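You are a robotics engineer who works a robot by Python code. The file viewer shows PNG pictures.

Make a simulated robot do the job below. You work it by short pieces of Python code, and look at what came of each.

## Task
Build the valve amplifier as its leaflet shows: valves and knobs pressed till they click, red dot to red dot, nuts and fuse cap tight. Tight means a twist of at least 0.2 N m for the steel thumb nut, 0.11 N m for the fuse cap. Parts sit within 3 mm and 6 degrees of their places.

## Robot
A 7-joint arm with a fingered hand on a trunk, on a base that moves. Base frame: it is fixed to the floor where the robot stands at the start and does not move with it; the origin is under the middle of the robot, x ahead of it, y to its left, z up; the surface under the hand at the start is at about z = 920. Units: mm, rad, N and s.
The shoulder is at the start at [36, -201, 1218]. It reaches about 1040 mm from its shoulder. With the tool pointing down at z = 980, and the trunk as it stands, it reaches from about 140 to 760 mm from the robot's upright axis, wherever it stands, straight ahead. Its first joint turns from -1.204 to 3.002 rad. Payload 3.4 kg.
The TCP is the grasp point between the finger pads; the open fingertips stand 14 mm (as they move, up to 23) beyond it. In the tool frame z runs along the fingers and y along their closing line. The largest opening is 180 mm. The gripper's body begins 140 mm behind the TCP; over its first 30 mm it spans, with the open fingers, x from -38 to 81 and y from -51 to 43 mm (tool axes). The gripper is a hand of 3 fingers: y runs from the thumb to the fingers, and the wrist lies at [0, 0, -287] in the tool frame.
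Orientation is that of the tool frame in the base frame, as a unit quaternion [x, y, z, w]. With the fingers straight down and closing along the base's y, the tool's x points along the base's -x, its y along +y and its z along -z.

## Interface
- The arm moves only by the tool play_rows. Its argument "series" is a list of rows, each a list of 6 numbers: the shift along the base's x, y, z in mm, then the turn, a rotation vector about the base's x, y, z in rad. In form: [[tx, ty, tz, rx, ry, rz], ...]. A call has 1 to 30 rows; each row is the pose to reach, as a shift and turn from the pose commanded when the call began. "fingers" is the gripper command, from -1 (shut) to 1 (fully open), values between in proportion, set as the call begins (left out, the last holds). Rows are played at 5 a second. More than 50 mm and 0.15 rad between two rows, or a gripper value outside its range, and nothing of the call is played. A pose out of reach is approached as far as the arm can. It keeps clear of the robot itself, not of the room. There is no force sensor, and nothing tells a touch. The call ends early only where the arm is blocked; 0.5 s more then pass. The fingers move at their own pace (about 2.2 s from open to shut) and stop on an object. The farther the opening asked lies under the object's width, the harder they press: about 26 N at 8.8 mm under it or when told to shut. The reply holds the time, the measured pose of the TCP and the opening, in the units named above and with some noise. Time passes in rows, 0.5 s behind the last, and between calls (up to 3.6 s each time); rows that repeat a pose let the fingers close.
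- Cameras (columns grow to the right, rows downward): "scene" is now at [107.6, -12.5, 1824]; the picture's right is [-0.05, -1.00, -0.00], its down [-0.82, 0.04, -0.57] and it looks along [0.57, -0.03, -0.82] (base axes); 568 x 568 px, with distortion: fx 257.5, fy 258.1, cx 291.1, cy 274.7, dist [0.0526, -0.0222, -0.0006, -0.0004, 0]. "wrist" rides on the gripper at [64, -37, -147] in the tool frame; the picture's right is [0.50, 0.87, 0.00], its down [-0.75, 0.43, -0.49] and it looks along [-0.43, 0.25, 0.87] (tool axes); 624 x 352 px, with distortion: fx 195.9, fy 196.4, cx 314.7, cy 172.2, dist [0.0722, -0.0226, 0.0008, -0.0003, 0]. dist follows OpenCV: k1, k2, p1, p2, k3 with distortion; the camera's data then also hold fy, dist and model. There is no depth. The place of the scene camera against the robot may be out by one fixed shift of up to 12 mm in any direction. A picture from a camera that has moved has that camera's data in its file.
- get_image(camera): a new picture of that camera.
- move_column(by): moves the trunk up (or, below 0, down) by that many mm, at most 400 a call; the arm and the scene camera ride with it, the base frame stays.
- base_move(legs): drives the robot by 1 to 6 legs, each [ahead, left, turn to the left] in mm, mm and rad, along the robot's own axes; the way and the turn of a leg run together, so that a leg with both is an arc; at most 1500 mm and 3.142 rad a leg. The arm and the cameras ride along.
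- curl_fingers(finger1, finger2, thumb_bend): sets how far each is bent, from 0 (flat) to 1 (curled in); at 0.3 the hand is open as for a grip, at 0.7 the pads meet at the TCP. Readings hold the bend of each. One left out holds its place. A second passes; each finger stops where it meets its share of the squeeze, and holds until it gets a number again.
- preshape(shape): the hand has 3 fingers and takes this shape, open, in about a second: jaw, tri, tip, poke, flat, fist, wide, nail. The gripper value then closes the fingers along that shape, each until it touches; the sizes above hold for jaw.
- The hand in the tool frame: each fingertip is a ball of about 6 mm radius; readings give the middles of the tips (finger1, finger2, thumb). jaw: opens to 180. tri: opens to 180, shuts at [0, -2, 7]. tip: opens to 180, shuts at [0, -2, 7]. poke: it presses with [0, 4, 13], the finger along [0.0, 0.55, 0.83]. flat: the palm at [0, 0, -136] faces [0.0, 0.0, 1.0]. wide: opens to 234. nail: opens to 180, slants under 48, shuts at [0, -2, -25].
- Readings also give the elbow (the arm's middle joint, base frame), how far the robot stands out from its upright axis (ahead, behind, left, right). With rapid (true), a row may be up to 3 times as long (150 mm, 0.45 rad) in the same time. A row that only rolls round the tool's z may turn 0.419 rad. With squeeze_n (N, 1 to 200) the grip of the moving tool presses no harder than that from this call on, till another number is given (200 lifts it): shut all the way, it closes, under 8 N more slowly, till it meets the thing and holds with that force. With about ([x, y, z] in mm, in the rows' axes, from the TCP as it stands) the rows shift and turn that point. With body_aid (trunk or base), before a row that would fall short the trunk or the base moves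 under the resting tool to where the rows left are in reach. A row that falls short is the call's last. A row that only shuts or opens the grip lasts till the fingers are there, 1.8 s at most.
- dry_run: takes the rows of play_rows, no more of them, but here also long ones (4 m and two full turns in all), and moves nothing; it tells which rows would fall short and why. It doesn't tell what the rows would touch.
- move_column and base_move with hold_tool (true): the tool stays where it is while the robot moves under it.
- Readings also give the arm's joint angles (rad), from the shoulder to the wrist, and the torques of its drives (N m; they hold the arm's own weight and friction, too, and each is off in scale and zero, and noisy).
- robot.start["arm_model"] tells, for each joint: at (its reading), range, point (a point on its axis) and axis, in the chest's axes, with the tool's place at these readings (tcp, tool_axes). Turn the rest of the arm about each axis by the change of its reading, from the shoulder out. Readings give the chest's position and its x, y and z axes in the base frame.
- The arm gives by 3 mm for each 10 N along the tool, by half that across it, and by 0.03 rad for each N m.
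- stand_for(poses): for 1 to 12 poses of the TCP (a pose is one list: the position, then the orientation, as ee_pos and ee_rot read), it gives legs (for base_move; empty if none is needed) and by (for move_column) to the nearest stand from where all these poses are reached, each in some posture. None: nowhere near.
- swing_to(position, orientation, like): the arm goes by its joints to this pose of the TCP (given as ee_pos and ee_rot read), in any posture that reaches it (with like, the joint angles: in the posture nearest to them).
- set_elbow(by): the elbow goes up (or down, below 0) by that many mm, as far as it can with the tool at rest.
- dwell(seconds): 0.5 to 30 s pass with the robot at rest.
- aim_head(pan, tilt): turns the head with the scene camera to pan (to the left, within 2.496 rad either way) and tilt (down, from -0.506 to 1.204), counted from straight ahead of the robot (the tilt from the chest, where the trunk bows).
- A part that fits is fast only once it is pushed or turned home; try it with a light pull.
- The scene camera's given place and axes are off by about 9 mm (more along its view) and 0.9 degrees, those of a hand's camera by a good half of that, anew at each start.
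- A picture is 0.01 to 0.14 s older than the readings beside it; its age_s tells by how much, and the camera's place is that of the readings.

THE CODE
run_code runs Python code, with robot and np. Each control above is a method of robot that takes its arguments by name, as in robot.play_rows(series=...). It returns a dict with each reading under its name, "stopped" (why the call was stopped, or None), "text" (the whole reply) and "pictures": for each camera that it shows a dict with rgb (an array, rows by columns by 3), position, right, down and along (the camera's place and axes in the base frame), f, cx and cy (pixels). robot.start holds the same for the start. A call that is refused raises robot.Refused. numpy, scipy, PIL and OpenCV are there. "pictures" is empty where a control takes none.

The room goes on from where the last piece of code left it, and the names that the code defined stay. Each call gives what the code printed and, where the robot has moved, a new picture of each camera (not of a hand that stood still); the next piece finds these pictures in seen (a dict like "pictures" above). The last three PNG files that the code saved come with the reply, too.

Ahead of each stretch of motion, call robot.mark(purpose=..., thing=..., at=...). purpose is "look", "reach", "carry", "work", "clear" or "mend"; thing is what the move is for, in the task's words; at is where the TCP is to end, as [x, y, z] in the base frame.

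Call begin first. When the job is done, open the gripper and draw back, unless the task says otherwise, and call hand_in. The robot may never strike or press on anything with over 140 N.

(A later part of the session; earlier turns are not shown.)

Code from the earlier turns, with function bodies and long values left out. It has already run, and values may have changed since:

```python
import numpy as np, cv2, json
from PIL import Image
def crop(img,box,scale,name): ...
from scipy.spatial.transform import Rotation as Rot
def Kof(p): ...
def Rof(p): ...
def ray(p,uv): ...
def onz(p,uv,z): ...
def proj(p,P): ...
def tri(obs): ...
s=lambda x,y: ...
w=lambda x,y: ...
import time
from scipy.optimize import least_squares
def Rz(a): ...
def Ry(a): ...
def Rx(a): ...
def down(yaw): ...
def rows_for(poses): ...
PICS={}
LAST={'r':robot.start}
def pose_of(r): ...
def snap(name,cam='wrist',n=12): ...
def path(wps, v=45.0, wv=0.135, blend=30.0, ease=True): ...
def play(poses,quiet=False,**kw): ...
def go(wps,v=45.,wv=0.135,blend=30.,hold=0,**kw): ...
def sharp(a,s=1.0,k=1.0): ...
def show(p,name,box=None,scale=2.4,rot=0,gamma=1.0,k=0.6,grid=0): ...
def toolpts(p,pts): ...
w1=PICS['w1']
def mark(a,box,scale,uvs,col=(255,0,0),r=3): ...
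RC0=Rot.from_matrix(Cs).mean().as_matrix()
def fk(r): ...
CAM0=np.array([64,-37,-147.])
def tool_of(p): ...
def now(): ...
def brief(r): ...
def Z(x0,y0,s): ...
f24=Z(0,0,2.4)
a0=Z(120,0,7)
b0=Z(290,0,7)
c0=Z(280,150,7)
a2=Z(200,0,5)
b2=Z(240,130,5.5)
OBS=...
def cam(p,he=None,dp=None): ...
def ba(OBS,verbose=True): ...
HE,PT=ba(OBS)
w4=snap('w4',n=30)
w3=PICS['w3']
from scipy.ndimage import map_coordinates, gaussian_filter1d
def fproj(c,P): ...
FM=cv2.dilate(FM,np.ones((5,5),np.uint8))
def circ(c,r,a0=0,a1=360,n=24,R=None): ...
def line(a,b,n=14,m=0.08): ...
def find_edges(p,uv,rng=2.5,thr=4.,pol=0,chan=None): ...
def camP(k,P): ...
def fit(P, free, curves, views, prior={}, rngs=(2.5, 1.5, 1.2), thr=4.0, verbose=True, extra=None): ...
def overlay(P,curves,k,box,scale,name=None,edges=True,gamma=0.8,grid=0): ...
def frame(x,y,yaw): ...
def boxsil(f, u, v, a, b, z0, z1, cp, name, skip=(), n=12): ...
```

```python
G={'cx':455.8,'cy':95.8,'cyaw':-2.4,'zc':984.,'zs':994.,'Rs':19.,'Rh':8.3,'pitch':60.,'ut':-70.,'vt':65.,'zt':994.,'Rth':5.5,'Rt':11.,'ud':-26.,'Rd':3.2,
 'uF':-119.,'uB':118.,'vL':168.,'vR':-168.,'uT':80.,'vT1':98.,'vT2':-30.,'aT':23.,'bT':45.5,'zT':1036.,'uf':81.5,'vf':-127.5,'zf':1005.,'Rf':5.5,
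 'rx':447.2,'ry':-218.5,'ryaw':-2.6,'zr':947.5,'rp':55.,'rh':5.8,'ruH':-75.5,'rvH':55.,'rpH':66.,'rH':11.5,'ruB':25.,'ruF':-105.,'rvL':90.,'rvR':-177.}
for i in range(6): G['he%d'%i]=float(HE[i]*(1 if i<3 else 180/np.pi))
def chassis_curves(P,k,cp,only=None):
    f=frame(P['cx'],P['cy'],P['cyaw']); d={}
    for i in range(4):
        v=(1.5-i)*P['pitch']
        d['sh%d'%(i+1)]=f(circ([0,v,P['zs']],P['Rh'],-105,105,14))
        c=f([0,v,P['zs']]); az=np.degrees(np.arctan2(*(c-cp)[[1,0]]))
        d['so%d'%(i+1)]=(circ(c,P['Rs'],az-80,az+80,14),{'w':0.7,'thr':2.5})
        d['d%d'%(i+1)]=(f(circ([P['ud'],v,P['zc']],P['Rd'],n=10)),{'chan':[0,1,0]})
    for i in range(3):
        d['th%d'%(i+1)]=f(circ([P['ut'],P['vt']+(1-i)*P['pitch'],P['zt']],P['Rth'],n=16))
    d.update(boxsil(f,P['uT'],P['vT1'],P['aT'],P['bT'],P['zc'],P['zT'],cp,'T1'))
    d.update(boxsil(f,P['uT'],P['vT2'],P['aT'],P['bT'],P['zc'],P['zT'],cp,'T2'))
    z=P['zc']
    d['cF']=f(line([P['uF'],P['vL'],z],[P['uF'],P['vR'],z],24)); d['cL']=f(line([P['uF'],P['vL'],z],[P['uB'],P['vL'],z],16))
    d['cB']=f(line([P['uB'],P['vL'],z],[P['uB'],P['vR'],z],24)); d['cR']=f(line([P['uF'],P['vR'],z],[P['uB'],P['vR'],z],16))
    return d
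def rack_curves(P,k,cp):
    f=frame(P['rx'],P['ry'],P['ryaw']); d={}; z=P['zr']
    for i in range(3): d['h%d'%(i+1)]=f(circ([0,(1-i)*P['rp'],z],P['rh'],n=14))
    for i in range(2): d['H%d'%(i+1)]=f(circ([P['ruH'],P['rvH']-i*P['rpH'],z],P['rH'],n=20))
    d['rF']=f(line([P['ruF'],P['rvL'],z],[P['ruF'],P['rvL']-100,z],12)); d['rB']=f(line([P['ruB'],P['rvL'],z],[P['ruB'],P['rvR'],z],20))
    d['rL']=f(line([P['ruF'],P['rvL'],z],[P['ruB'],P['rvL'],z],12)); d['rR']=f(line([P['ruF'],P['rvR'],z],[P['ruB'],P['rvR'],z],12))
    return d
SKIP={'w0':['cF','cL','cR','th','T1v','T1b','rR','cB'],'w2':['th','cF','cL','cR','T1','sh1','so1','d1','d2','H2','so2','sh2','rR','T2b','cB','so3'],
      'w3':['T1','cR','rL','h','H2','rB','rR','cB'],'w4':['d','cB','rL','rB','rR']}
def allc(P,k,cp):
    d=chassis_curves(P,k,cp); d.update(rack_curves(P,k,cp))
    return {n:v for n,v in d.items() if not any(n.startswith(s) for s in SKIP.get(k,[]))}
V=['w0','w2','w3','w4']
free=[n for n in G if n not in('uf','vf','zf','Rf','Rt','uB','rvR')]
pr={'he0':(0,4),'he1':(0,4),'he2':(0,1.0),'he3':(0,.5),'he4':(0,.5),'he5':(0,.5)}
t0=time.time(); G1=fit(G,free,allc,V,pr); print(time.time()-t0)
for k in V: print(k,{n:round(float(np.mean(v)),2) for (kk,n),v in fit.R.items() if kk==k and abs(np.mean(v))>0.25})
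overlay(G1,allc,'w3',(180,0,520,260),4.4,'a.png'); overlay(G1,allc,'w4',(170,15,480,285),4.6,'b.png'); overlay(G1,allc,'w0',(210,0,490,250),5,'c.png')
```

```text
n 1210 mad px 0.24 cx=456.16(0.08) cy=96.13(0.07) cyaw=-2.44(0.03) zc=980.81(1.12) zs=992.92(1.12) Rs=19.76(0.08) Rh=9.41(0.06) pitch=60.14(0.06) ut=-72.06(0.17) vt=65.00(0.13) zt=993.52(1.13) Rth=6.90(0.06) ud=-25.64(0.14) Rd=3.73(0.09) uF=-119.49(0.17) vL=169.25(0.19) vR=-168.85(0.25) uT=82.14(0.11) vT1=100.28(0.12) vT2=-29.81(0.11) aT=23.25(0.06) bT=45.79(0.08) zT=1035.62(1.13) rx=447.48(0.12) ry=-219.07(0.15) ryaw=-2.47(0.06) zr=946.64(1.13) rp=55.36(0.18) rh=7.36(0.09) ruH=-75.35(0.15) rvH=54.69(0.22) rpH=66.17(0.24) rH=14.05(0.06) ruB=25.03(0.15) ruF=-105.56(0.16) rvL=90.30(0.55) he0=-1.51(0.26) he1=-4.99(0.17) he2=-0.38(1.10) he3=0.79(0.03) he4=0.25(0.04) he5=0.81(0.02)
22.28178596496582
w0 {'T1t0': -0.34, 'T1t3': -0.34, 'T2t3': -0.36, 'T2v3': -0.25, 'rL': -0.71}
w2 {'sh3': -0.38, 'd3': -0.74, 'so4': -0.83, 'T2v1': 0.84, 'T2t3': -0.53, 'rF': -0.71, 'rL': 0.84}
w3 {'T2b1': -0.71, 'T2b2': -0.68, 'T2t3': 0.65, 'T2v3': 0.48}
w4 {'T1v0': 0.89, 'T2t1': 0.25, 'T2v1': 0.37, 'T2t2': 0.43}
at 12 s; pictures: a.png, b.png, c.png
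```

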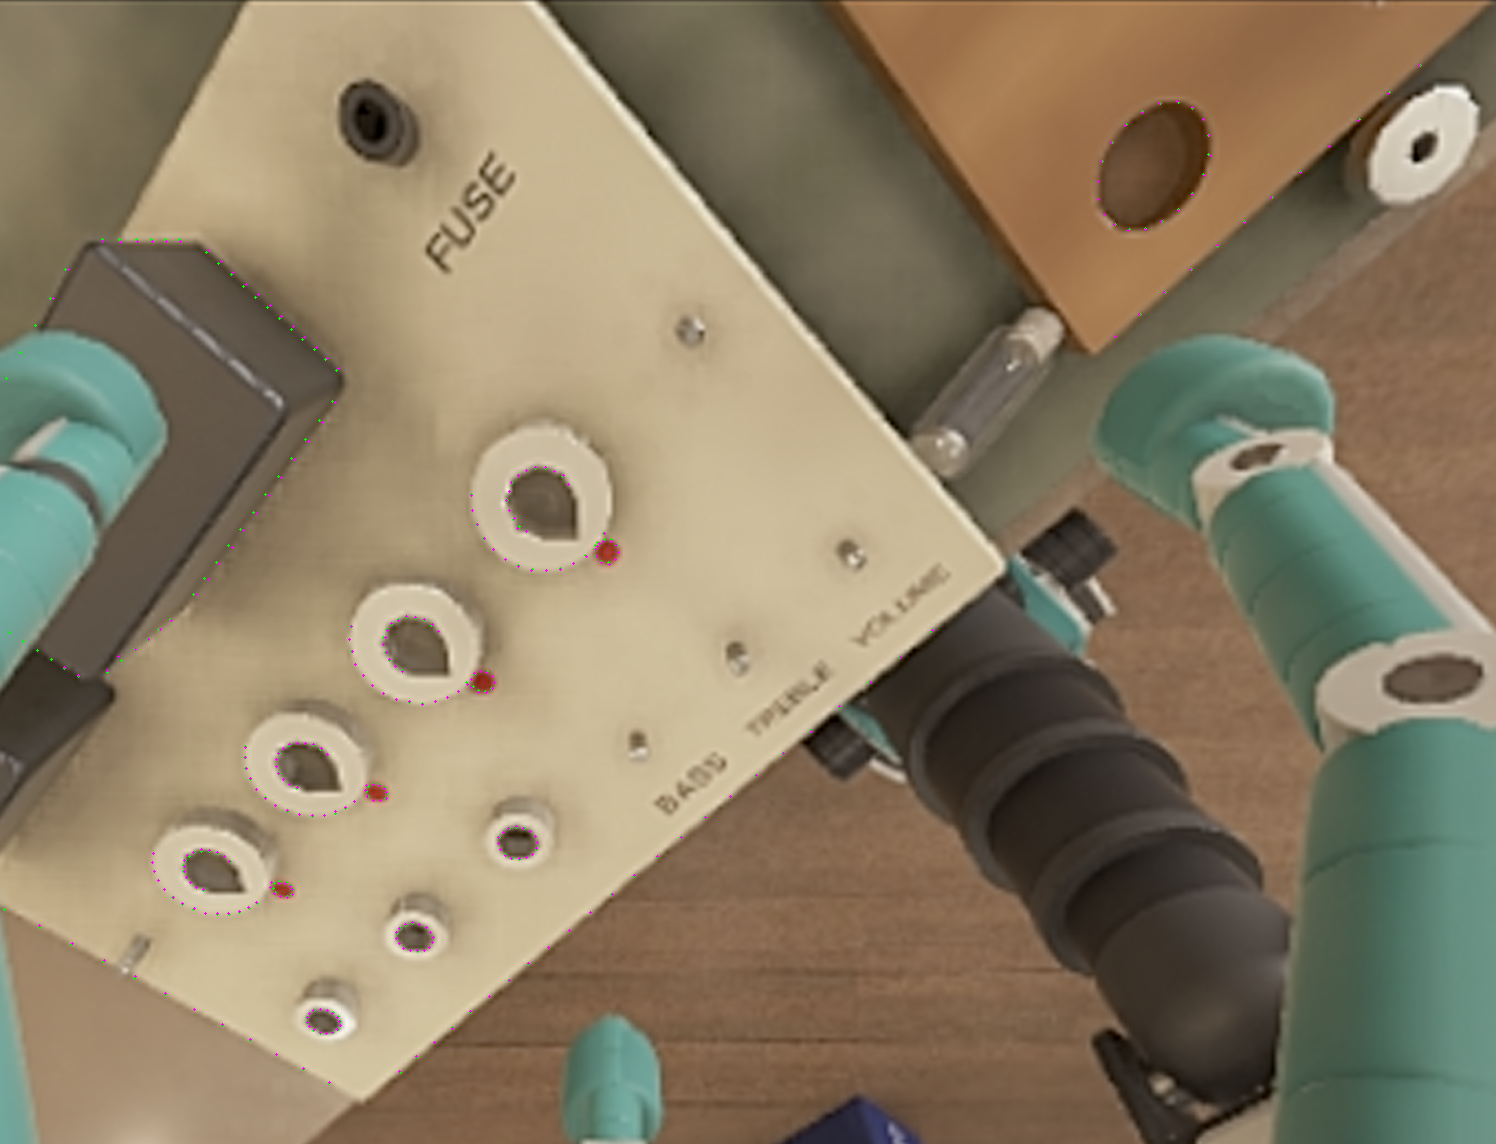

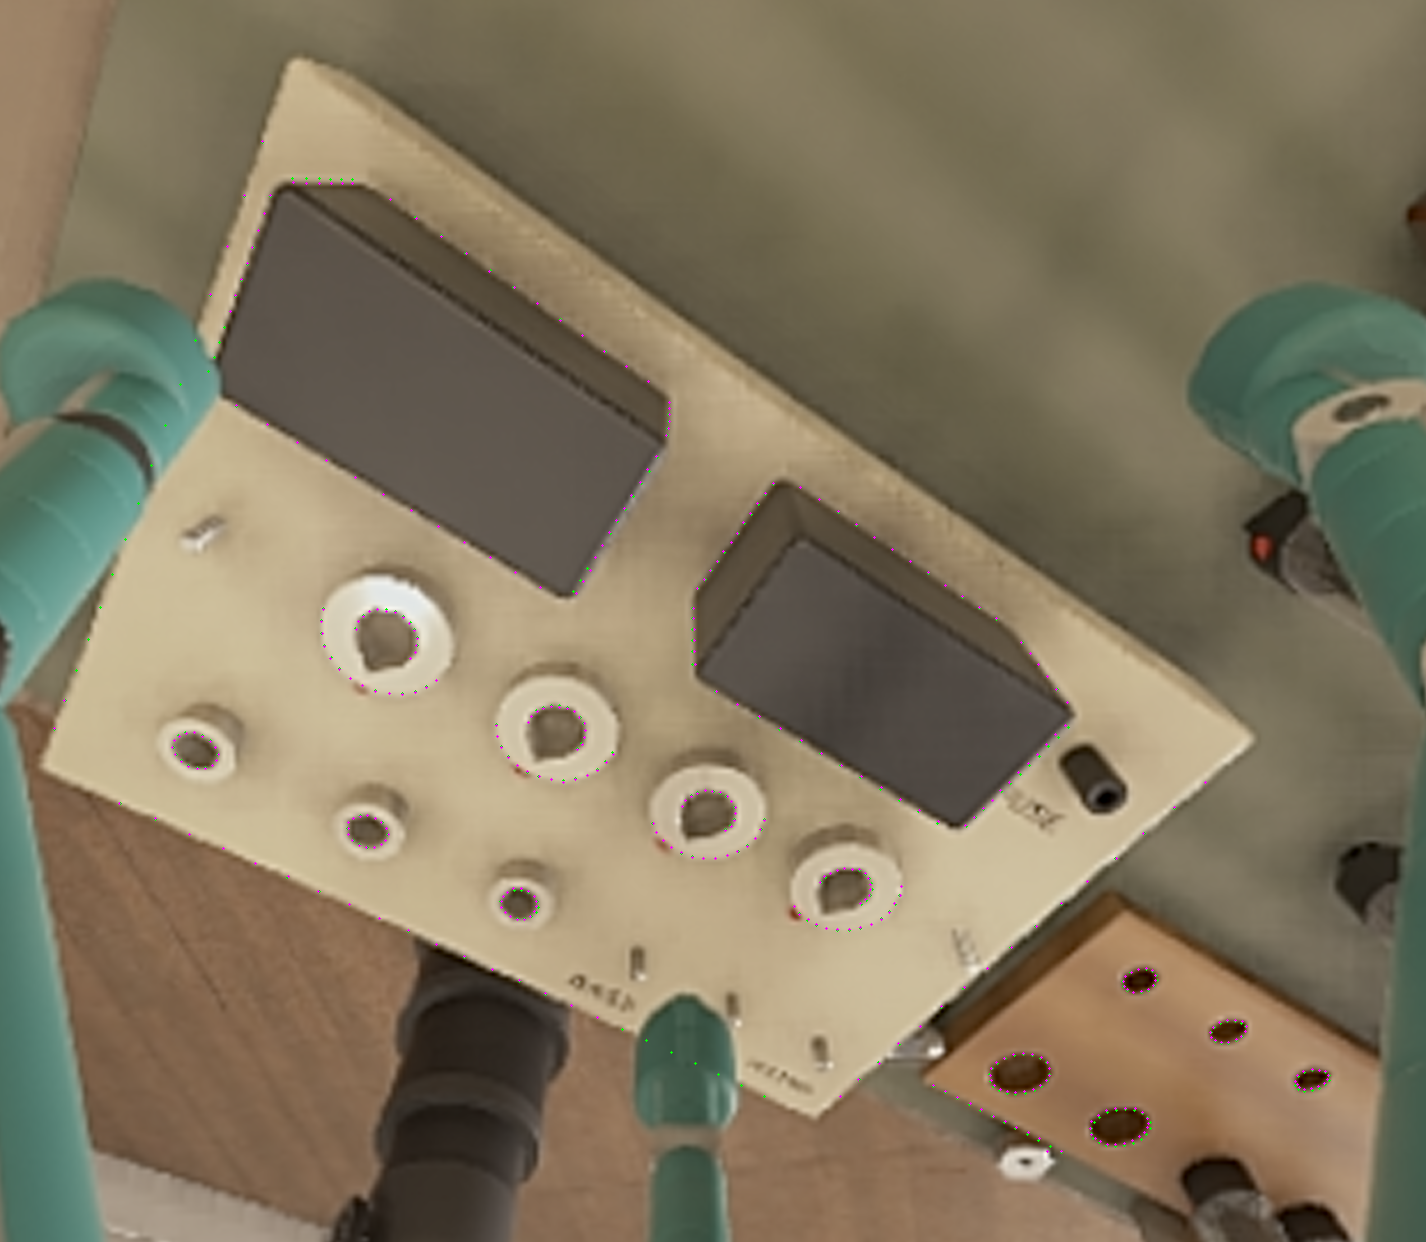

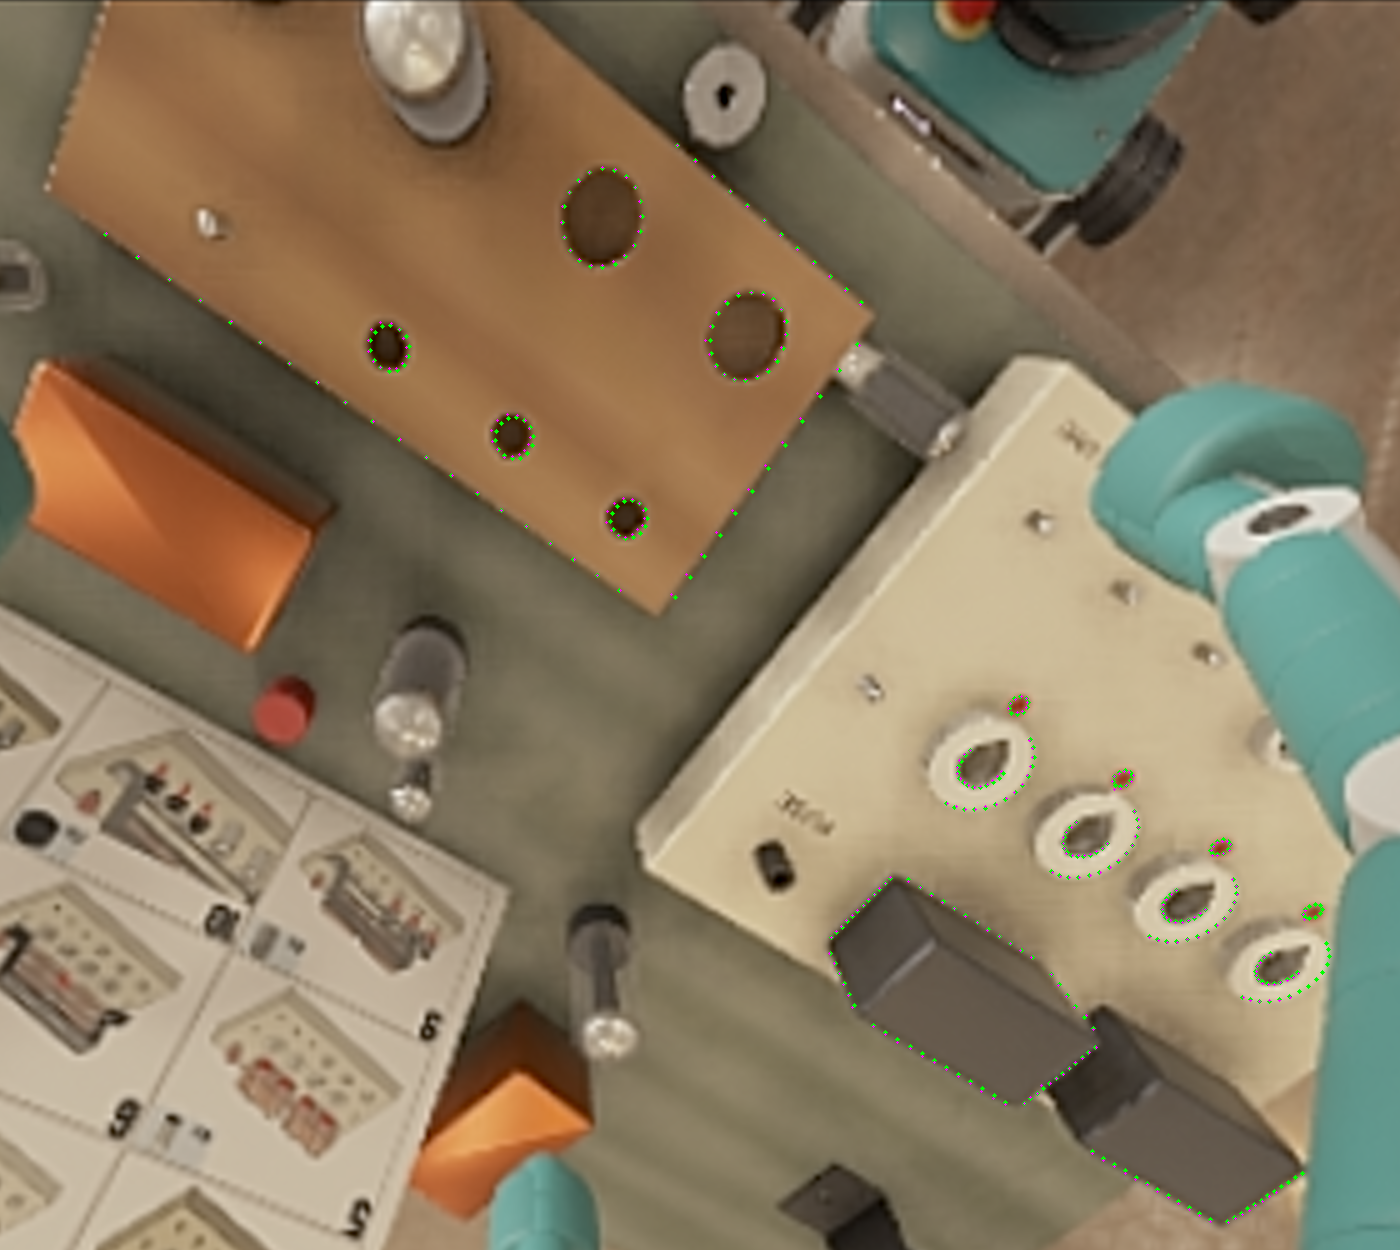

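```python
HE=np.array([G1['he%d'%i] for i in range(6)]); HE[3:]*=np.pi/180
for k in ('w0','w1','w2'): pass
lf={'BL':[('w0',a0(1344,1243)),('w1',(624-1-f24(48,838)[0],352-1-f24(48,838)[1]))],'TL':[('w0',f24(630,776))]}
print(tri([(cam(PICS[k]),uv) for k,uv in lf['BL']]))
def leafpts(L,a,b):
    x0,tilt,yaw=L; t=np.radians(tilt); y=np.radians(yaw)
    ea=np.array([np.sin(y),-np.cos(y),0]); eb=np.array([np.cos(y)*np.sin(t),np.sin(y)*np.sin(t),np.cos(t)])
    return np.array([x0,-320,940.])+a[...,None]*ea+b[...,None]*eb
def rect(k,L,P=None):
    a,b=np.meshgrid(np.arange(-220,220,1.),np.arange(310,-10,-1.)); c=cam(PICS[k]) if P is None else camP(k,P)
    uv=fproj(c,leafpts(L,a,b).reshape(-1,3)).reshape(*a.shape,2).astype(np.float32)
    return cv2.remap(PICS[k]['f32'],uv[...,0],uv[...,1],cv2.INTER_CUBIC),cv2.remap(1-FM,uv[...,0],uv[...,1],cv2.INTER_NEAREST),uv
def lscore(L):
    R=[rect(k,L) for k in ('w0','w1','w2')]; g=[cv2.GaussianBlur(r[0].mean(2),(0,0),2.5)-cv2.GaussianBlur(r[0].mean(2),(0,0),10) for r in R]; m=[cv2.erode(r[1],np.ones((15,15),np.uint8))>0 for r in R]
    return -sum(np.corrcoef(g[i][m[i]&m[j]],g[j][m[i]&m[j]])[0,1] for i,j in((0,1),(1,2),(0,2)))
from scipy.optimize import minimize
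best=min(((x,t,-2.5) for x in range(610,640,5) for t in (26,28,30,32)),key=lscore)
o=minimize(lscore,best,method='Nelder-Mead',options={'xatol':.05,'fatol':1e-3,'initial_simplex':np.array(best)+np.r_[np.zeros((1,3)),np.diag([3,1,1.])]}); print(o.x,o.fun); LF=o.x
R={k:rect(k,LF) for k in ('w0','w1','w2')}
Image.fromarray(np.clip(np.hstack([R[k][0] for k in R]),0,255).astype(np.uint8)).save('a.png')
MT=[]
g={k:(lambda a:cv2.GaussianBlur(a,(0,0),1.3)-cv2.GaussianBlur(a,(0,0),6))(R[k][0].mean(2)) for k in R}
for k in ('w0','w2'):
    for y in range(20,300,16):
        for x in range(20,420,16):
            h=13
            if not(R[k][1][y-h-5:y+h+6,x-h-5:x+h+6].all() and R['w1'][1][y-h-5:y+h+6,x-h-5:x+h+6].all()): continue
            T=g['w1'][y-h:y+h+1,x-h:x+h+1]; gy,gx=np.gradient(T); ev=np.linalg.eigvalsh([[np.mean(gx*gx),np.mean(gx*gy)],[np.mean(gx*gy),np.mean(gy*gy)]])
            if ev[0]<3: continue
            c=cv2.matchTemplate(g[k][y-h-4:y+h+5,x-h-4:x+h+5],T,cv2.TM_CCOEFF_NORMED); j,i=np.unravel_index(c.argmax(),c.shape)
            if c.max()<.85 or not(0<i<8 and 0<j<8): continue
            dx=i-4+(c[j,i-1]-c[j,i+1])/(2*(c[j,i-1]-2*c[j,i]+c[j,i+1])); dy=j-4+(c[j-1,i]-c[j+1,i])/(2*(c[j-1,i]-2*c[j,i]+c[j+1,i]))
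            MT.append((k,R['w1'][2][y,x].astype(float),np.array([map_coordinates(R[k][2][...,q],[[y+dy],[x+dx]],order=1)[0] for q in (0,1)],float)))
print(len(MT),sum(m[0]=='w0' for m in MT))
N1=cv2.undistortPointsIter(np.array([[m[1]] for m in MT]),Kof(w1),w1['dist'],None,None,(3,50,1e-9))[:,0]; MK=np.array([m[0] for m in MT]); MU=np.array([m[2] for m in MT])
def leafres(Q):
    L=(Q['lx'],Q['lt'],Q['ly']); o=leafpts(L,np.array(0.),np.array(0.)); n=np.cross(leafpts(L,np.array(1.),np.array(0.))-o,leafpts(L,np.array(0.),np.array(1.))-o)
    c=camP('w1',Q); d=np.c_[N1/(1+Q.get('df',0)/100),np.ones(len(N1))]@np.array([c['right'],c['down'],c['along']]); X=c['position']+d*(((o-c['position'])@n)/(d@n))[:,None]
    return np.concatenate([(fproj(camP(k,Q),X[MK==k])-MU[MK==k]).ravel() for k in ('w0','w2')])/0.3
G2=dict(G1); G2.update(lx=LF[0],lt=LF[1],ly=LF[2]); pr['he2']=(0,4)
G2=fit(G2,free+['lx','lt','ly'],allc,V,pr,rngs=(1.2,),extra=leafres); print('leaf rms',leafres(G2).std()*.3)
```

```text
(array([ 632.58, -112.86,  931.39]), [2.7, 2.7])
[623.6   30.01  -2.1 ] -2.4390156330408317
63 48
n 1207 mad px 0.24 cx=456.34(0.08) cy=96.01(0.06) cyaw=-2.53(0.03) zc=975.30(0.26) zs=987.12(0.26) Rs=19.83(0.08) Rh=9.43(0.06) pitch=60.34(0.04) ut=-72.37(0.16) vt=65.24(0.13) zt=987.79(0.28) Rth=6.93(0.06) ud=-25.68(0.14) Rd=3.74(0.08) uF=-119.74(0.16) vL=169.72(0.16) vR=-168.77(0.25) uT=82.41(0.10) vT1=100.52(0.11) vT2=-29.77(0.11) aT=23.29(0.06) bT=45.93(0.07) zT=1029.90(0.30) rx=447.21(0.11) ry=-219.00(0.15) ryaw=-2.59(0.06) zr=941.16(0.28) rp=55.38(0.18) rh=7.38(0.09) ruH=-75.44(0.15) rvH=54.20(0.21) rpH=65.82(0.24) rH=14.05(0.06) ruB=25.07(0.15) ruF=-105.63(0.16) rvL=90.04(0.49) he0=-0.25(0.13) he1=-4.40(0.11) he2=4.89(0.24) he3=0.85(0.03) he4=0.43(0.01) he5=0.75(0.01) lx=626.51(0.56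) lt=30.02(0.15) ly=-3.01(0.12)
leaf rms 0.2782158979259324
at 12 s; pictures: a.png
```

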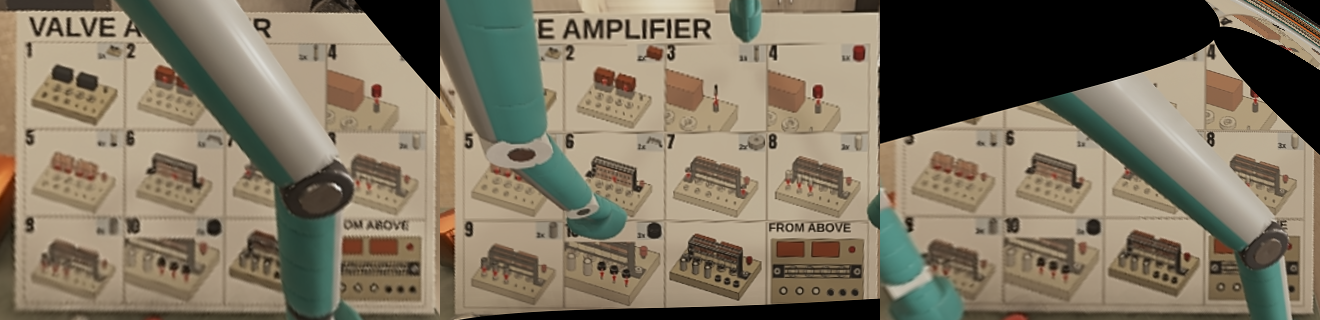

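```python
G3=dict(G2); pr3=dict(pr); ex=[]
for k in ('w0','w1','w2','w3','w4'):
    for i in range(6):
        n='%s_%d'%(k,i); G3[n]=0.; ex.append(n); pr3[n]=(0,(1.0 if k=='w1' else .3) if i<3 else (.15 if k=='w1' else .04))
G3['df']=0.; pr3['df']=(0,.5)
t0=time.time(); G3=fit(G3,free+['lx','lt','ly','df']+ex,allc,V,pr3,rngs=(1.2,),extra=leafres); print('leaf rms',leafres(G3).std()*.3,time.time()-t0)
```

```text
n 1207 mad px 0.17 cx=456.44(0.29) cy=95.50(0.31) cyaw=-2.71(0.08) zc=976.99(1.75) zs=988.91(1.74) Rs=19.86(0.09) Rh=9.42(0.06) pitch=60.31(0.11) ut=-72.21(0.20) vt=65.20(0.17) zt=989.49(1.74) Rth=6.92(0.06) ud=-25.61(0.15) Rd=3.69(0.08) uF=-119.55(0.26) vL=169.59(0.32) vR=-169.98(0.39) uT=82.32(0.16) vT1=100.85(0.22) vT2=-29.83(0.12) aT=23.37(0.07) bT=45.98(0.11) zT=1031.46(1.72) rx=446.63(0.33) ry=-220.30(0.31) ryaw=-2.72(0.09) zr=943.85(1.77) rp=55.09(0.13) rh=7.39(0.06) ruH=-75.10(0.16) rvH=55.06(0.18) rpH=65.49(0.23) rH=14.00(0.06) ruB=24.98(0.14) ruF=-105.12(0.19) rvL=90.04(0.24) he0=0.16(0.52) he1=-4.51(0.53) he2=2.67(1.64) he3=0.78(0.06) he4=0.43(0.06) he5=0.64(0.07) lx=625.88(1.55) lt=30.11(0.18) ly=-2.66(0.17) df=0.38(0.20) w0_0=0.19(0.31) w0_1=0.17(0.29) w0_2=-0.36(0.48) w0_3=0.00(0.03) w0_4=0.01(0.04) w0_5=0.07(0.03) w1_0=0.43(1.04) w1_1=-0.21(0.56) w1_2=-0.52(0.70) w1_3=0.06(0.09) w1_4=0.01(0.12) w1_5=-0.01(0.10) w2_0=-0.25(0.36) w2_1=-0.14(0.30) w2_2=-1.07(0.54) w2_3=-0.01(0.04) w2_4=-0.04(0.05) w2_5=-0.03(0.04) w3_0=0.08(0.30) w3_1=-0.02(0.27) w3_2=0.76(0.55) w3_3=0.02(0.04) w3_4=-0.03(0.05) w3_5=0.01(0.03) w4_0=-0.09(0.31) w4_1=0.02(0.29) w4_2=0.86(0.57) w4_3=-0.33(0.08) w4_4=-0.03(0.05) w4_5=-0.03(0.03)
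leaf rms 0.13969742732058565 26.018823385238647
at 12 s; pictures: none, as the robot has not moved
```

```python
def dR(A,B): return np.degrees(Rot.from_matrix(A@B.T).as_rotvec())
for k in ('w0','w1','w2','w3','w4'):
    q=PICS[k]; Pc,Rc=tool_of(q); Pr,Rr=pose_of(q['read']); Pf,Rf=fk(q['read']); Pm,Rm=q['cmd']
    print(k,'age',q['age_s'],'\n cam-cmd',Pc-Pm,dR(Rc,Rm),'\n read-cmd',Pr-Pm,dR(Rr,Rm),'\n fk-cmd',Pf-Pm,dR(Rf,Rm),'\n ba-cam',np.array([G3['%s_%d'%(k,i)] for i in range(6)]),q['read']['chest position'],q['read']['chest axes'][2],q['read']['robot x, y, heading'])
```

```text
w0 age 0.116 
 cam-cmd [ 0.68 -0.54  0.19] [-0.1  -0.01 -0.06] 
 read-cmd [0. 0. 0.] [0. 0. 0.] 
 fk-cmd [-4.64  4.14  2.49] [-0.36 -0.21 -0.01] 
 ba-cam [ 0.19  0.17 -0.36  0.    0.01  0.07] [18.9, -5.4, 1218.6] [0.0552, -0.0044, 0.9985] [0.3, -0.7, -0.002]
w1 age 0.103 
 cam-cmd [-1.02 -0.65  2.3 ] [-0.01  0.16 -0.07] 
 read-cmd [-1.9 -0.8  2.8] [0.   0.09 0.03] 
 fk-cmd [-4.23  3.51  6.67] [-0.2  -0.07 -0.07] 
 ba-cam [ 0.43 -0.21 -0.52  0.06  0.01 -0.01] [18.9, -7.8, 1220.3] [0.0534, -0.006, 0.9986] [0.3, -0.7, -0.002]
w2 age 0.092 
 cam-cmd [ 0.22 -0.09  1.94] [0.08 0.05 0.05] 
 read-cmd [-2.6  0.   0.9] [-0.11 -0.02 -0.08] 
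 fk-cmd [-4.97  4.05  4.4 ] [-0.26 -0.26 -0.03] 
 ba-cam [-0.25 -0.14 -1.07 -0.01 -0.04 -0.03] [18.6, -7.3, 1218.8] [0.0542, -0.0057, 0.9985] [0.3, -0.7, -0.002]
w3 age 0.092 
 cam-cmd [-3.27  1.68 -0.1 ] [ 0.05  0.19 -0.06] 
 read-cmd [-3.7  1.6  0. ] [-0.01  0.16 -0.02] 
 fk-cmd [-6.16  6.25  1.16] [-0.15 -0.03 -0.05] 
 ba-cam [ 0.08 -0.02  0.76  0.02 -0.03  0.01] [20.5, -3.8, 1215.9] [0.0566, -0.0028, 0.9984] [0.3, -0.8, -0.002]
w4 age 0.092 
 cam-cmd [ 0.47  1.45 -0.3 ] [0.38 0.21 0.03] 
 read-cmd [-0.4  0.4  0.8] [0.23 0.23 0.  ] 
 fk-cmd [-3.6   6.37  1.11] [ 0.    0.22 -0.08] 
 ba-cam [-0.09  0.02  0.86 -0.33 -0.03 -0.03] [21.0, -1.3, 1216.8] [0.057, -0.0017, 0.9984] [0.3, -0.7, -0.002]
at 12 s; pictures: none, as the robot has not moved
```

```python
r=robot.dwell(seconds=1.0); LAST['r']=r; brief(r); print(r['ee_pos'],r['chest position'])
p=snap('w4b',n=30); p['mask']=FM; snap('s4b','scene',n=20)
ga=w4['f32'].mean(2); gb=p['f32'].mean(2)
for (x,y) in [(250,150),(350,200),(400,180),(260,290),(560,60),(60,230),(400,320)]:
    (dx,dy),_=cv2.phaseCorrelate(ga[y-24:y+24,x-24:x+24].astype(float),gb[y-24:y+24,x-24:x+24].astype(float),cv2.createHanningWindow((48,48),cv2.CV_64F))
    o,d=ray(cam(w4),(x,y)); X=o+d*(300 if y<220 else 1500)
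    print((x,y),'%.2f %.2f'%(dx,dy),'pred',proj(cam(p),X)-(x,y))
```

```text
t 12.9 stop None tcp [ 545.35  125.72 1101.38] dp [0.35 0.72 1.38] drot [ 0.43  0.14 -0.01] w 180.2 bend [0.3, 0.3, 0.3]
   tips [[82.9, 47.7, 6.9], [-83.4, 48.6, 7.2], [0.0, -96.6, 7.5]] q [1.862, 0.072, -1.466, 1.131, -1.4, 1.777, -0.48] tau [25.04, 0.8, 9.53, -1.31, 0.82, -0.17, -0.07] roll None
[544.7, 126.4, 1100.5] [21.0, -1.3, 1216.8]
(250, 150) 0.55 -0.39 pred [-0.05 -0.61]
(350, 200) 0.52 -0.04 pred [-0.44 -0.84]
(400, 180) 0.46 0.20 pred [-0.71 -0.86]
(260, 290) 0.30 -0.07 pred [0.05 0.1 ]
(560, 60) 0.59 0.20 pred [-2.32 -0.75]
(60, 230) 0.59 -0.70 pred [0.33 0.04]
(400, 320) 0.14 0.45 pred [0.08 0.06]
at 13 s; pictures: scene, wrist
```

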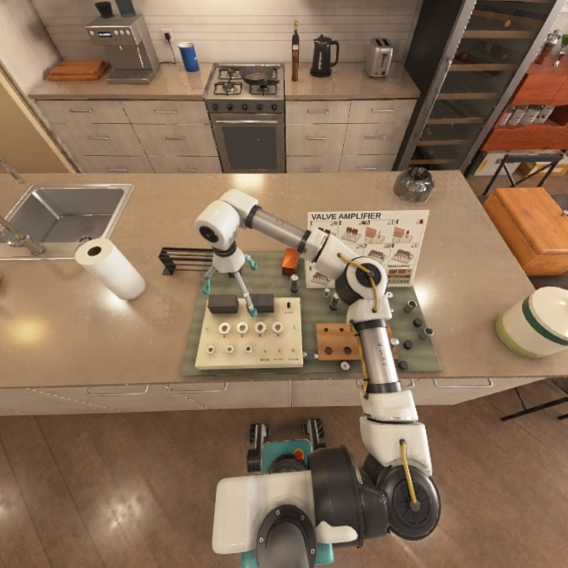

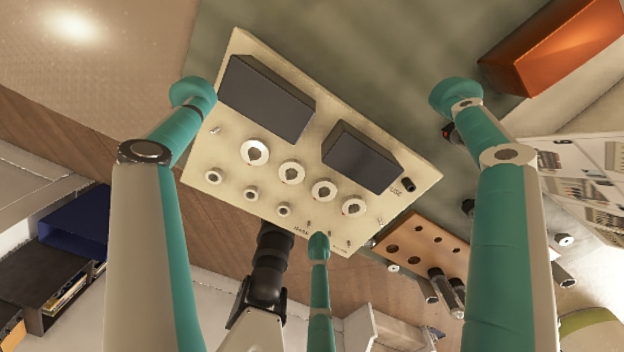

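```python
SKIP['w4b']=SKIP['w4']; V=['w0','w2','w3','w4','w4b']
G4=dict(G3); pr4=dict(pr); ex=[]
for k in ['w1']+V:
    for i in range(6):
        n='%s_%d'%(k,i); G4.setdefault(n,0.); ex.append(n); pr4[n]=(0,(1.0 if k=='w1' else .7) if i<3 else .12)
pr4['df']=(0,.3); G4.update(pitch=60.,rp=55.)
fr=[n for n in free if n not in('pitch','rp')]
G4=fit(G4,fr+['lx','lt','ly','df']+ex,allc,V,pr4,rngs=(1.2,),extra=leafres); print('leaf rms',leafres(G4).std()*.3)
show(PICS['w4b'],'a.png',(420,0,624,190),7,grid=20,gamma=0.7,k=.3)
show(PICS['w1'],'b.png',(560,40,624,120),10,grid=20,gamma=0.7,k=.3)
```

```text
n 1639 mad px 0.16 cx=456.90(0.53) cy=95.01(0.37) cyaw=-2.73(0.12) zc=979.11(1.84) zs=991.07(1.83) Rs=19.74(0.07) Rh=9.33(0.05) ut=-71.87(0.16) vt=64.92(0.10) zt=991.45(1.84) Rth=6.85(0.05) ud=-25.48(0.14) Rd=3.68(0.08) uF=-118.71(0.19) vL=168.95(0.16) vR=-168.87(0.25) uT=81.91(0.09) vT1=100.15(0.13) vT2=-29.82(0.09) aT=23.26(0.05) bT=45.75(0.07) zT=1033.46(1.82) rx=446.80(0.60) ry=-219.86(0.38) ryaw=-2.79(0.13) zr=944.88(1.85) rh=7.36(0.06) ruH=-74.92(0.14) rvH=54.98(0.17) rpH=65.18(0.20) rH=13.96(0.05) ruB=24.96(0.14) ruF=-104.90(0.16) rvL=89.81(0.21) he0=-0.67(0.64) he1=-3.10(0.56) he2=2.26(1.82) he3=0.67(0.08) he4=0.52(0.10) he5=0.62(0.11) lx=625.31(1.80) lt=30.16(0.18) ly=-2.72(0.17) df=0.21(0.18) w1_0=0.39(1.02) w1_1=-0.12(0.71) w1_2=-0.53(0.74) w1_3=0.00(0.09) w1_4=-0.01(0.10) w1_5=0.02(0.09) w0_0=0.24(0.62) w0_1=0.05(0.50) w0_2=-0.19(0.49) w0_3=0.08(0.08) w0_4=-0.01(0.08) w0_5=0.08(0.06) w2_0=-0.81(0.78) w2_1=0.23(0.51) w2_2=-0.86(0.52) w2_3=-0.09(0.09) w2_4=-0.11(0.10) w2_5=-0.15(0.07) w3_0=0.95(0.60) w3_1=-0.14(0.55) w3_2=0.98(0.50) w3_3=0.05(0.08) w3_4=-0.13(0.13) w3_5=0.03(0.06) w4_0=-0.09(0.53) w4_1=-0.32(0.52) w4_2=1.33(0.51) w4_3=-0.30(0.08) w4_4=-0.14(0.09) w4_5=-0.03(0.06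) w4b_0=-0.42(0.53) w4b_1=0.22(0.52) w4b_2=-0.25(0.50) w4b_3=0.01(0.08) w4b_4=0.04(0.08) w4b_5=0.02(0.06)
leaf rms 0.1296184401293885
at 13 s; pictures: a.png, b.png
```

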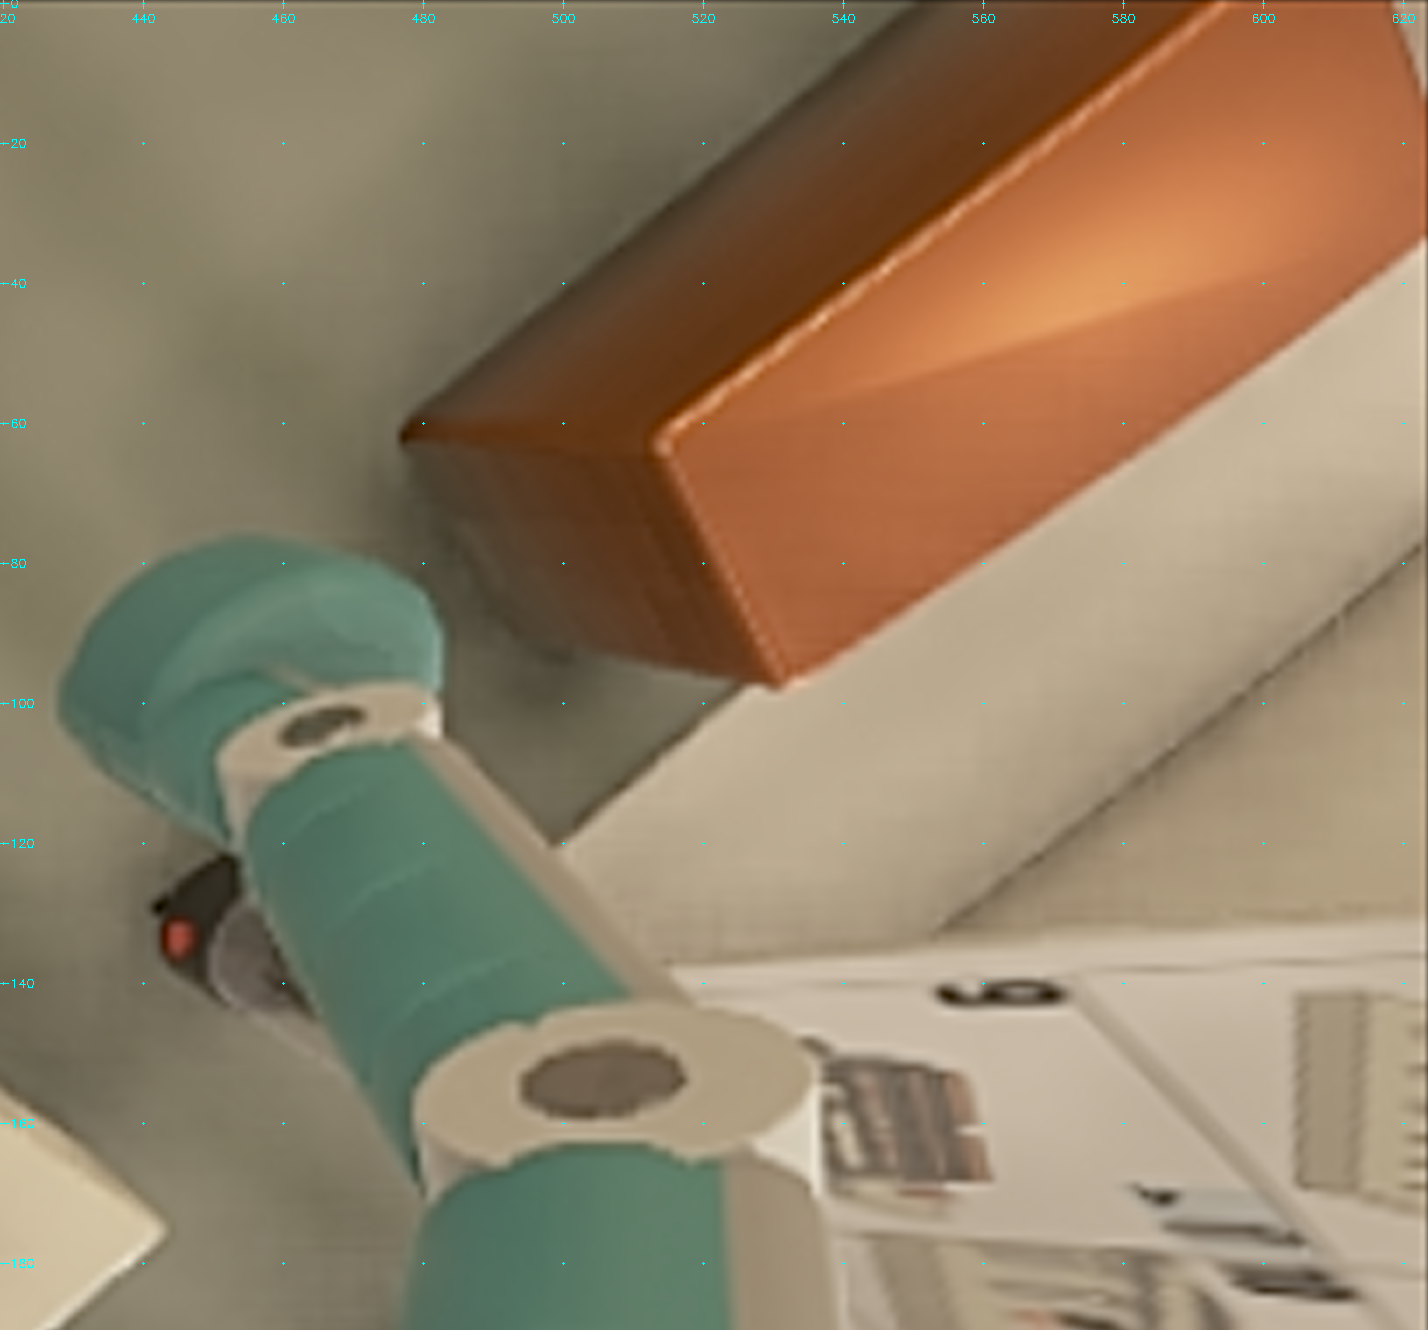

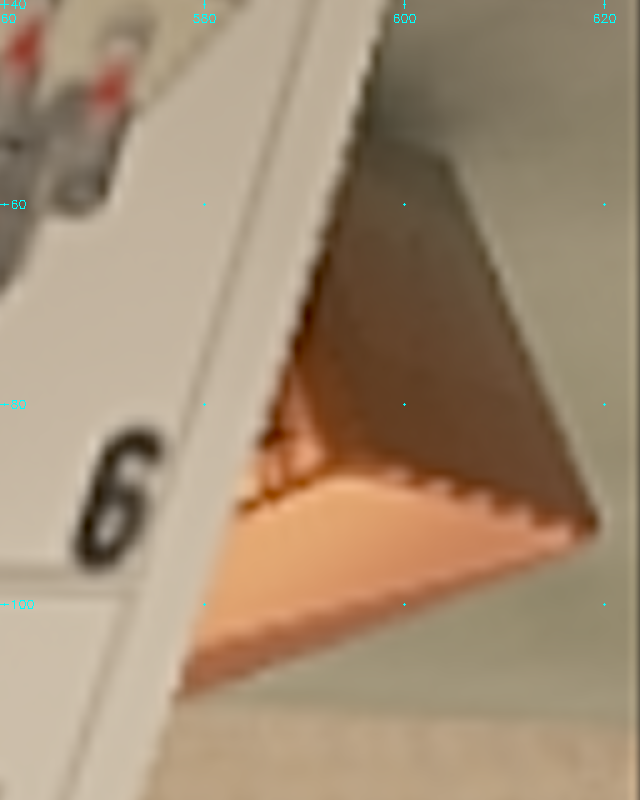

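```python
HE=np.array([G4['he%d'%i] for i in range(6)]); HE[3:]*=np.pi/180; DF=G4['df']
for k in ['w1']+V: PICS[k]['dp']=np.array([G4['%s_%d'%(k,i)] for i in range(6)])
CH={n:v for n,v in G4.items() if not(n.startswith('he') or n[0]=='w' or n=='df')}
SE=np.zeros(6)
def camP(k,P={}):
    p=PICS[k] if isinstance(k,str) else k; k=k if isinstance(k,str) else '?'
    d0=p.get('dp',np.zeros(6)); dp=np.array([P.get(k+'_%d'%i,d0[i]) for i in range(6)]); dp[3:]*=np.pi/180
    if p['rgb'].shape[0]==568:
        se=np.array([P.get('se%d'%i,SE[i]) for i in range(6)]); c=dict(p)
        c['right'],c['down'],c['along']=Rot.from_rotvec(np.radians(se[3:])+dp[3:]).as_matrix()@Rof(p); c['position']=p['position']+se[:3]+dp[:3]; return c
    he=np.array([P.get('he%d'%i,HE[i]*(1 if i<3 else 180/np.pi)) for i in range(6)]); he[3:]*=np.pi/180
    c=cam(p,he,dp); df=P.get('df',DF); c['f']=c['f']*(1+df/100); c['fy']=c['fy']*(1+df/100); return c
C=camP
fC=frame(CH['cx'],CH['cy'],CH['cyaw']); fR=frame(CH['rx'],CH['ry'],CH['ryaw'])
sl=Z(150,235,8); sr=Z(270,235,8)
sp=[(fC([CH['ud'],(1.5-i)*60,CH['zc']]),sl(*q)) for i,q in enumerate([(586,808),(729,805),(871,803),(1014,799)])]+[(fC([CH['ut'],65+(1-i)*60,CH['zt']]),sl(*q)) for i,q in enumerate([(478,913),(627,910),(777,906)])]
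sp+=[(fR([0,(1-i)*55,CH['zr']]),sr(*q)) for i,q in enumerate([(437,754),(560,752),(684,750)])]+[(fR([-75,55-65*i,CH['zr']]),sr(*q)) for i,q in enumerate([(456,922),(608,919)])]
sp+=[(toolpts(PICS['w1'],[[-83.4,48.6,0]])[0]+[0,0,0],Z(355,190,7)(1045-770,262))]
def rs(x):
    c=camP('s1',{'se%d'%i:x[i] for i in range(6)}); e=fproj(c,np.array([a for a,b in sp]))-np.array([b for a,b in sp]); e[-1]*=.15; return np.r_[e.ravel()/.2,x[:3]/12,x[3:]/1.]
o=least_squares(rs,np.zeros(6)); SE=o.x; print(SE,o.fun.std()*.2)
w4z=Z(420,0,7); w1z=Z(560,40,10)
print('B top near-left',tri([(C('w4b'),w4z(662,447)),(C('w0'),c0(343,527)),(C('w1'),w1z(600,530)),(C('s1'),sr(86,252))]))
print('B top near-right',tri([(C('w4b'),w4z(785,690)),(C('w0'),c0(238,450)),(C('w1'),w1z(335,465)),(C('s1'),sr(190,264))]))
print('B bot near-left',tri([(C('w4b'),w4z(398,438)),(C('w1'),w1z(445,158)),(C('s1'),sr(90,312))]))
print('B top far-left',tri([(C('w0'),c0(160,660)),(C('s1'),sr(126,102))]))
print('A top',[tri([(C('w0'),a0(*a)),(C('w2'),b2(*b)),(C('s1'),sr(*c))]) for a,b,c in [((692,506),(277,122),(884,574)),((1068,742),(507,384),(650,584)),((982,915),(360,470),(634,474))]])
print('A bot',[tri([(C('w0'),a0(*a)),(C('w2'),b2(*b)),(C('s1'),sr(*c))]) for a,b,c in [((790,497),(300,46),(845,622)),((1106,710),(497,262),(636,630))]])
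```

```text
[ 0.96 -4.25 -4.82  0.96 -0.98 -0.63] 0.11432561601094225
B top near-left (array([705.04, -21.12, 988.59]), [1.0, 0.7, 0.8, 0.8])
B top near-right (array([693.82, -72.23, 988.15]), [0.6, 0.4, 0.9, 0.6])
B bot near-left (array([705.87, -21.34, 930.13]), [1.0, 1.0, 1.7])
B top far-left (array([797.35, -46.21, 991.95]), [1.0, 1.0])
A top [(array([ 503.03, -367.85,  987.24]), [0.9, 0.4, 1.0]), (array([ 507.9 , -266.64,  984.14]), [2.3, 1.4, 1.9]), (array([ 562.41, -269.26,  985.54]), [1.4, 0.3, 1.1])]
A bot [(array([ 504.33, -366.21,  931.12]), [2.5, 1.2, 2.7]), (array([ 508.77, -268.92,  926.96]), [1.5, 2.9, 2.5])]
at 13 s; pictures: none, as the robot has not moved
```

```python
CV={'Ax':532.5,'Ay':-318.,'Ayaw':-2.7,'Bx':748.,'By':-58.5,'Byaw':76.5,'ca':27.,'cb':50.,'zm':929.,'ctop':988.}
def boxall(f,a,b,z0,z1,cp,name):
    d=boxsil(f,0,0,a,b,z0,z1,cp,name,n=14)
    Cc=[(a,b),(-a,b),(-a,-b),(a,-b)]
    for i in range(4):
        if name+'b%d'%i in d: d[name+'i%d'%i]=(line(f([*Cc[i],z1]),f([*Cc[(i+1)%4],z1]),14),{'w':0.3}); d[name+'b%d'%i]=(d[name+'b%d'%i],{'w':0.4,'thr':2})
    return d
def covc(P,k,cp):
    d={}
    if k in('w0','w2','s1'): d.update(boxall(frame(P['Ax'],P['Ay'],P['Ayaw']),P['ca'],P['cb'],P['zm'],P['ctop'],cp,'A'))
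    if k in('w0','w4b','s1','w4'): d.update(boxall(frame(P['Bx'],P['By'],P['Byaw']),P['ca'],P['cb'],P['zm'],P['ctop'],cp,'B'))
    return d
CV=fit(CV,list(CV),covc,['w0','w2','w4b','s1'],rngs=(3,2,1.2))
a=overlay(CV,covc,'w4b',(460,0,624,120),4.5); b=overlay(CV,covc,'w2',(245,120,355,240),4.5); c=overlay(CV,covc,'w0',(200,50,310,170),4.5)
Image.fromarray(np.hstack([a,b,c])).save('a.png')
# finger joints in the tool frame
def tcam():
    Rc=Rot.from_rotvec(HE[3:]).as_matrix()@RC0; p=PICS['w0']
    return dict(position=CAM0+HE[:3],right=Rc[0],down=Rc[1],along=Rc[2],f=p['f']*(1+DF/100),fy=p['fy']*(1+DF/100),cx=p['cx'],cy=p['cy'],dist=p['dist'])
def on_finger_plane(uv,ang,off):
    o,d=ray(tcam(),uv); a=np.radians(ang); e=np.array([np.cos(a),np.sin(a),0]); n=np.array([-e[1],e[0],0]); X=o+d*(off-o@n)/(d@n); return round(X@e,1),round(X[2],1)
for nm,uv in {'PIP':w4z(602,1079),'DIP':w4z(323,727),'PIPin':w4z(413,1115),'PIPout':w4z(815,1075),'DIPin':w4z(215,765),'DIPout':w4z(437,695)}.items(): print(nm,on_finger_plane(uv,30,-8.5))
for nm,uv in {'in':w4z(58,695),'end':w4z(245,537),'end2':w4z(130,580),'out':w4z(443,660),'heel':w4z(130,785)}.items(): print(nm,on_finger_plane(uv,30,0),on_finger_plane(uv,30,-5))
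print(fproj(tcam(),np.array(LAST['r']['fingertips'])))
print('leaflet foot',onz(C('w4b'),w4z(552,845),929),onz(C('w4b'),w4z(740,688),929),onz(C('w4b'),w4z(935,935),931),onz(C('w4b'),w4z(1428,540),931))
print('leaf left edge',leafpts((G4['lx'],G4['lt'],G4['ly']),np.array([-205.,-205]),np.array([-10.,297])))
print('valve back top',tri([(C('w0'),c0(364,400)),(C('w2'),b2(601,986)),(C('s1'),sr(187,341))]))
```

```text
n 496 mad px 0.55 Ax=531.95(0.14) Ay=-319.23(0.12) Ayaw=-2.58(0.23) Bx=747.38(0.18) By=-58.24(0.17) Byaw=75.97(0.22) ca=26.75(0.10) cb=49.69(0.10) zm=928.53(0.46) ctop=989.05(0.21)
PIP (np.float64(75.9), np.float64(-80.0))
DIP (np.float64(90.7), np.float64(-33.9))
PIPin (np.float64(69.4), np.float64(-77.5))
PIPout (np.float64(80.8), np.float64(-84.8))
DIPin (np.float64(84.5), np.float64(-31.8))
DIPout (np.float64(96.2), np.float64(-37.1))
in (np.float64(92.8), np.float64(15.7)) (np.float64(88.4), np.float64(3.6))
end (np.float64(119.7), np.float64(31.6)) (np.float64(113.3), np.float64(18.3))
end2 (np.float64(110.3), np.float64(36.8)) (np.float64(104.6), np.float64(23.1))
out (np.float64(108.9), np.float64(-16.1)) (np.float64(103.3), np.float64(-25.8))
heel (np.float64(86.6), np.float64(-11.4)) (np.float64(82.7), np.float64(-21.5))
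[[438.09  98.73]
 [319.07 237.55]
 [205.91  96.66]]
leaflet foot [ 670.   -116.58  929.  ] [ 708.73 -119.32  929.  ] [ 697.17 -201.97  931.  ] [ 794.84 -207.12  931.  ]
leaf left edge [[ 630.02 -114.99  931.35]
 [ 784.11 -122.31 1196.78]]
valve back top (array([ 625.26,  -64.84, 1025.68]), [0.3, 0.6, 0.9])
at 13 s; pictures: a.png
```

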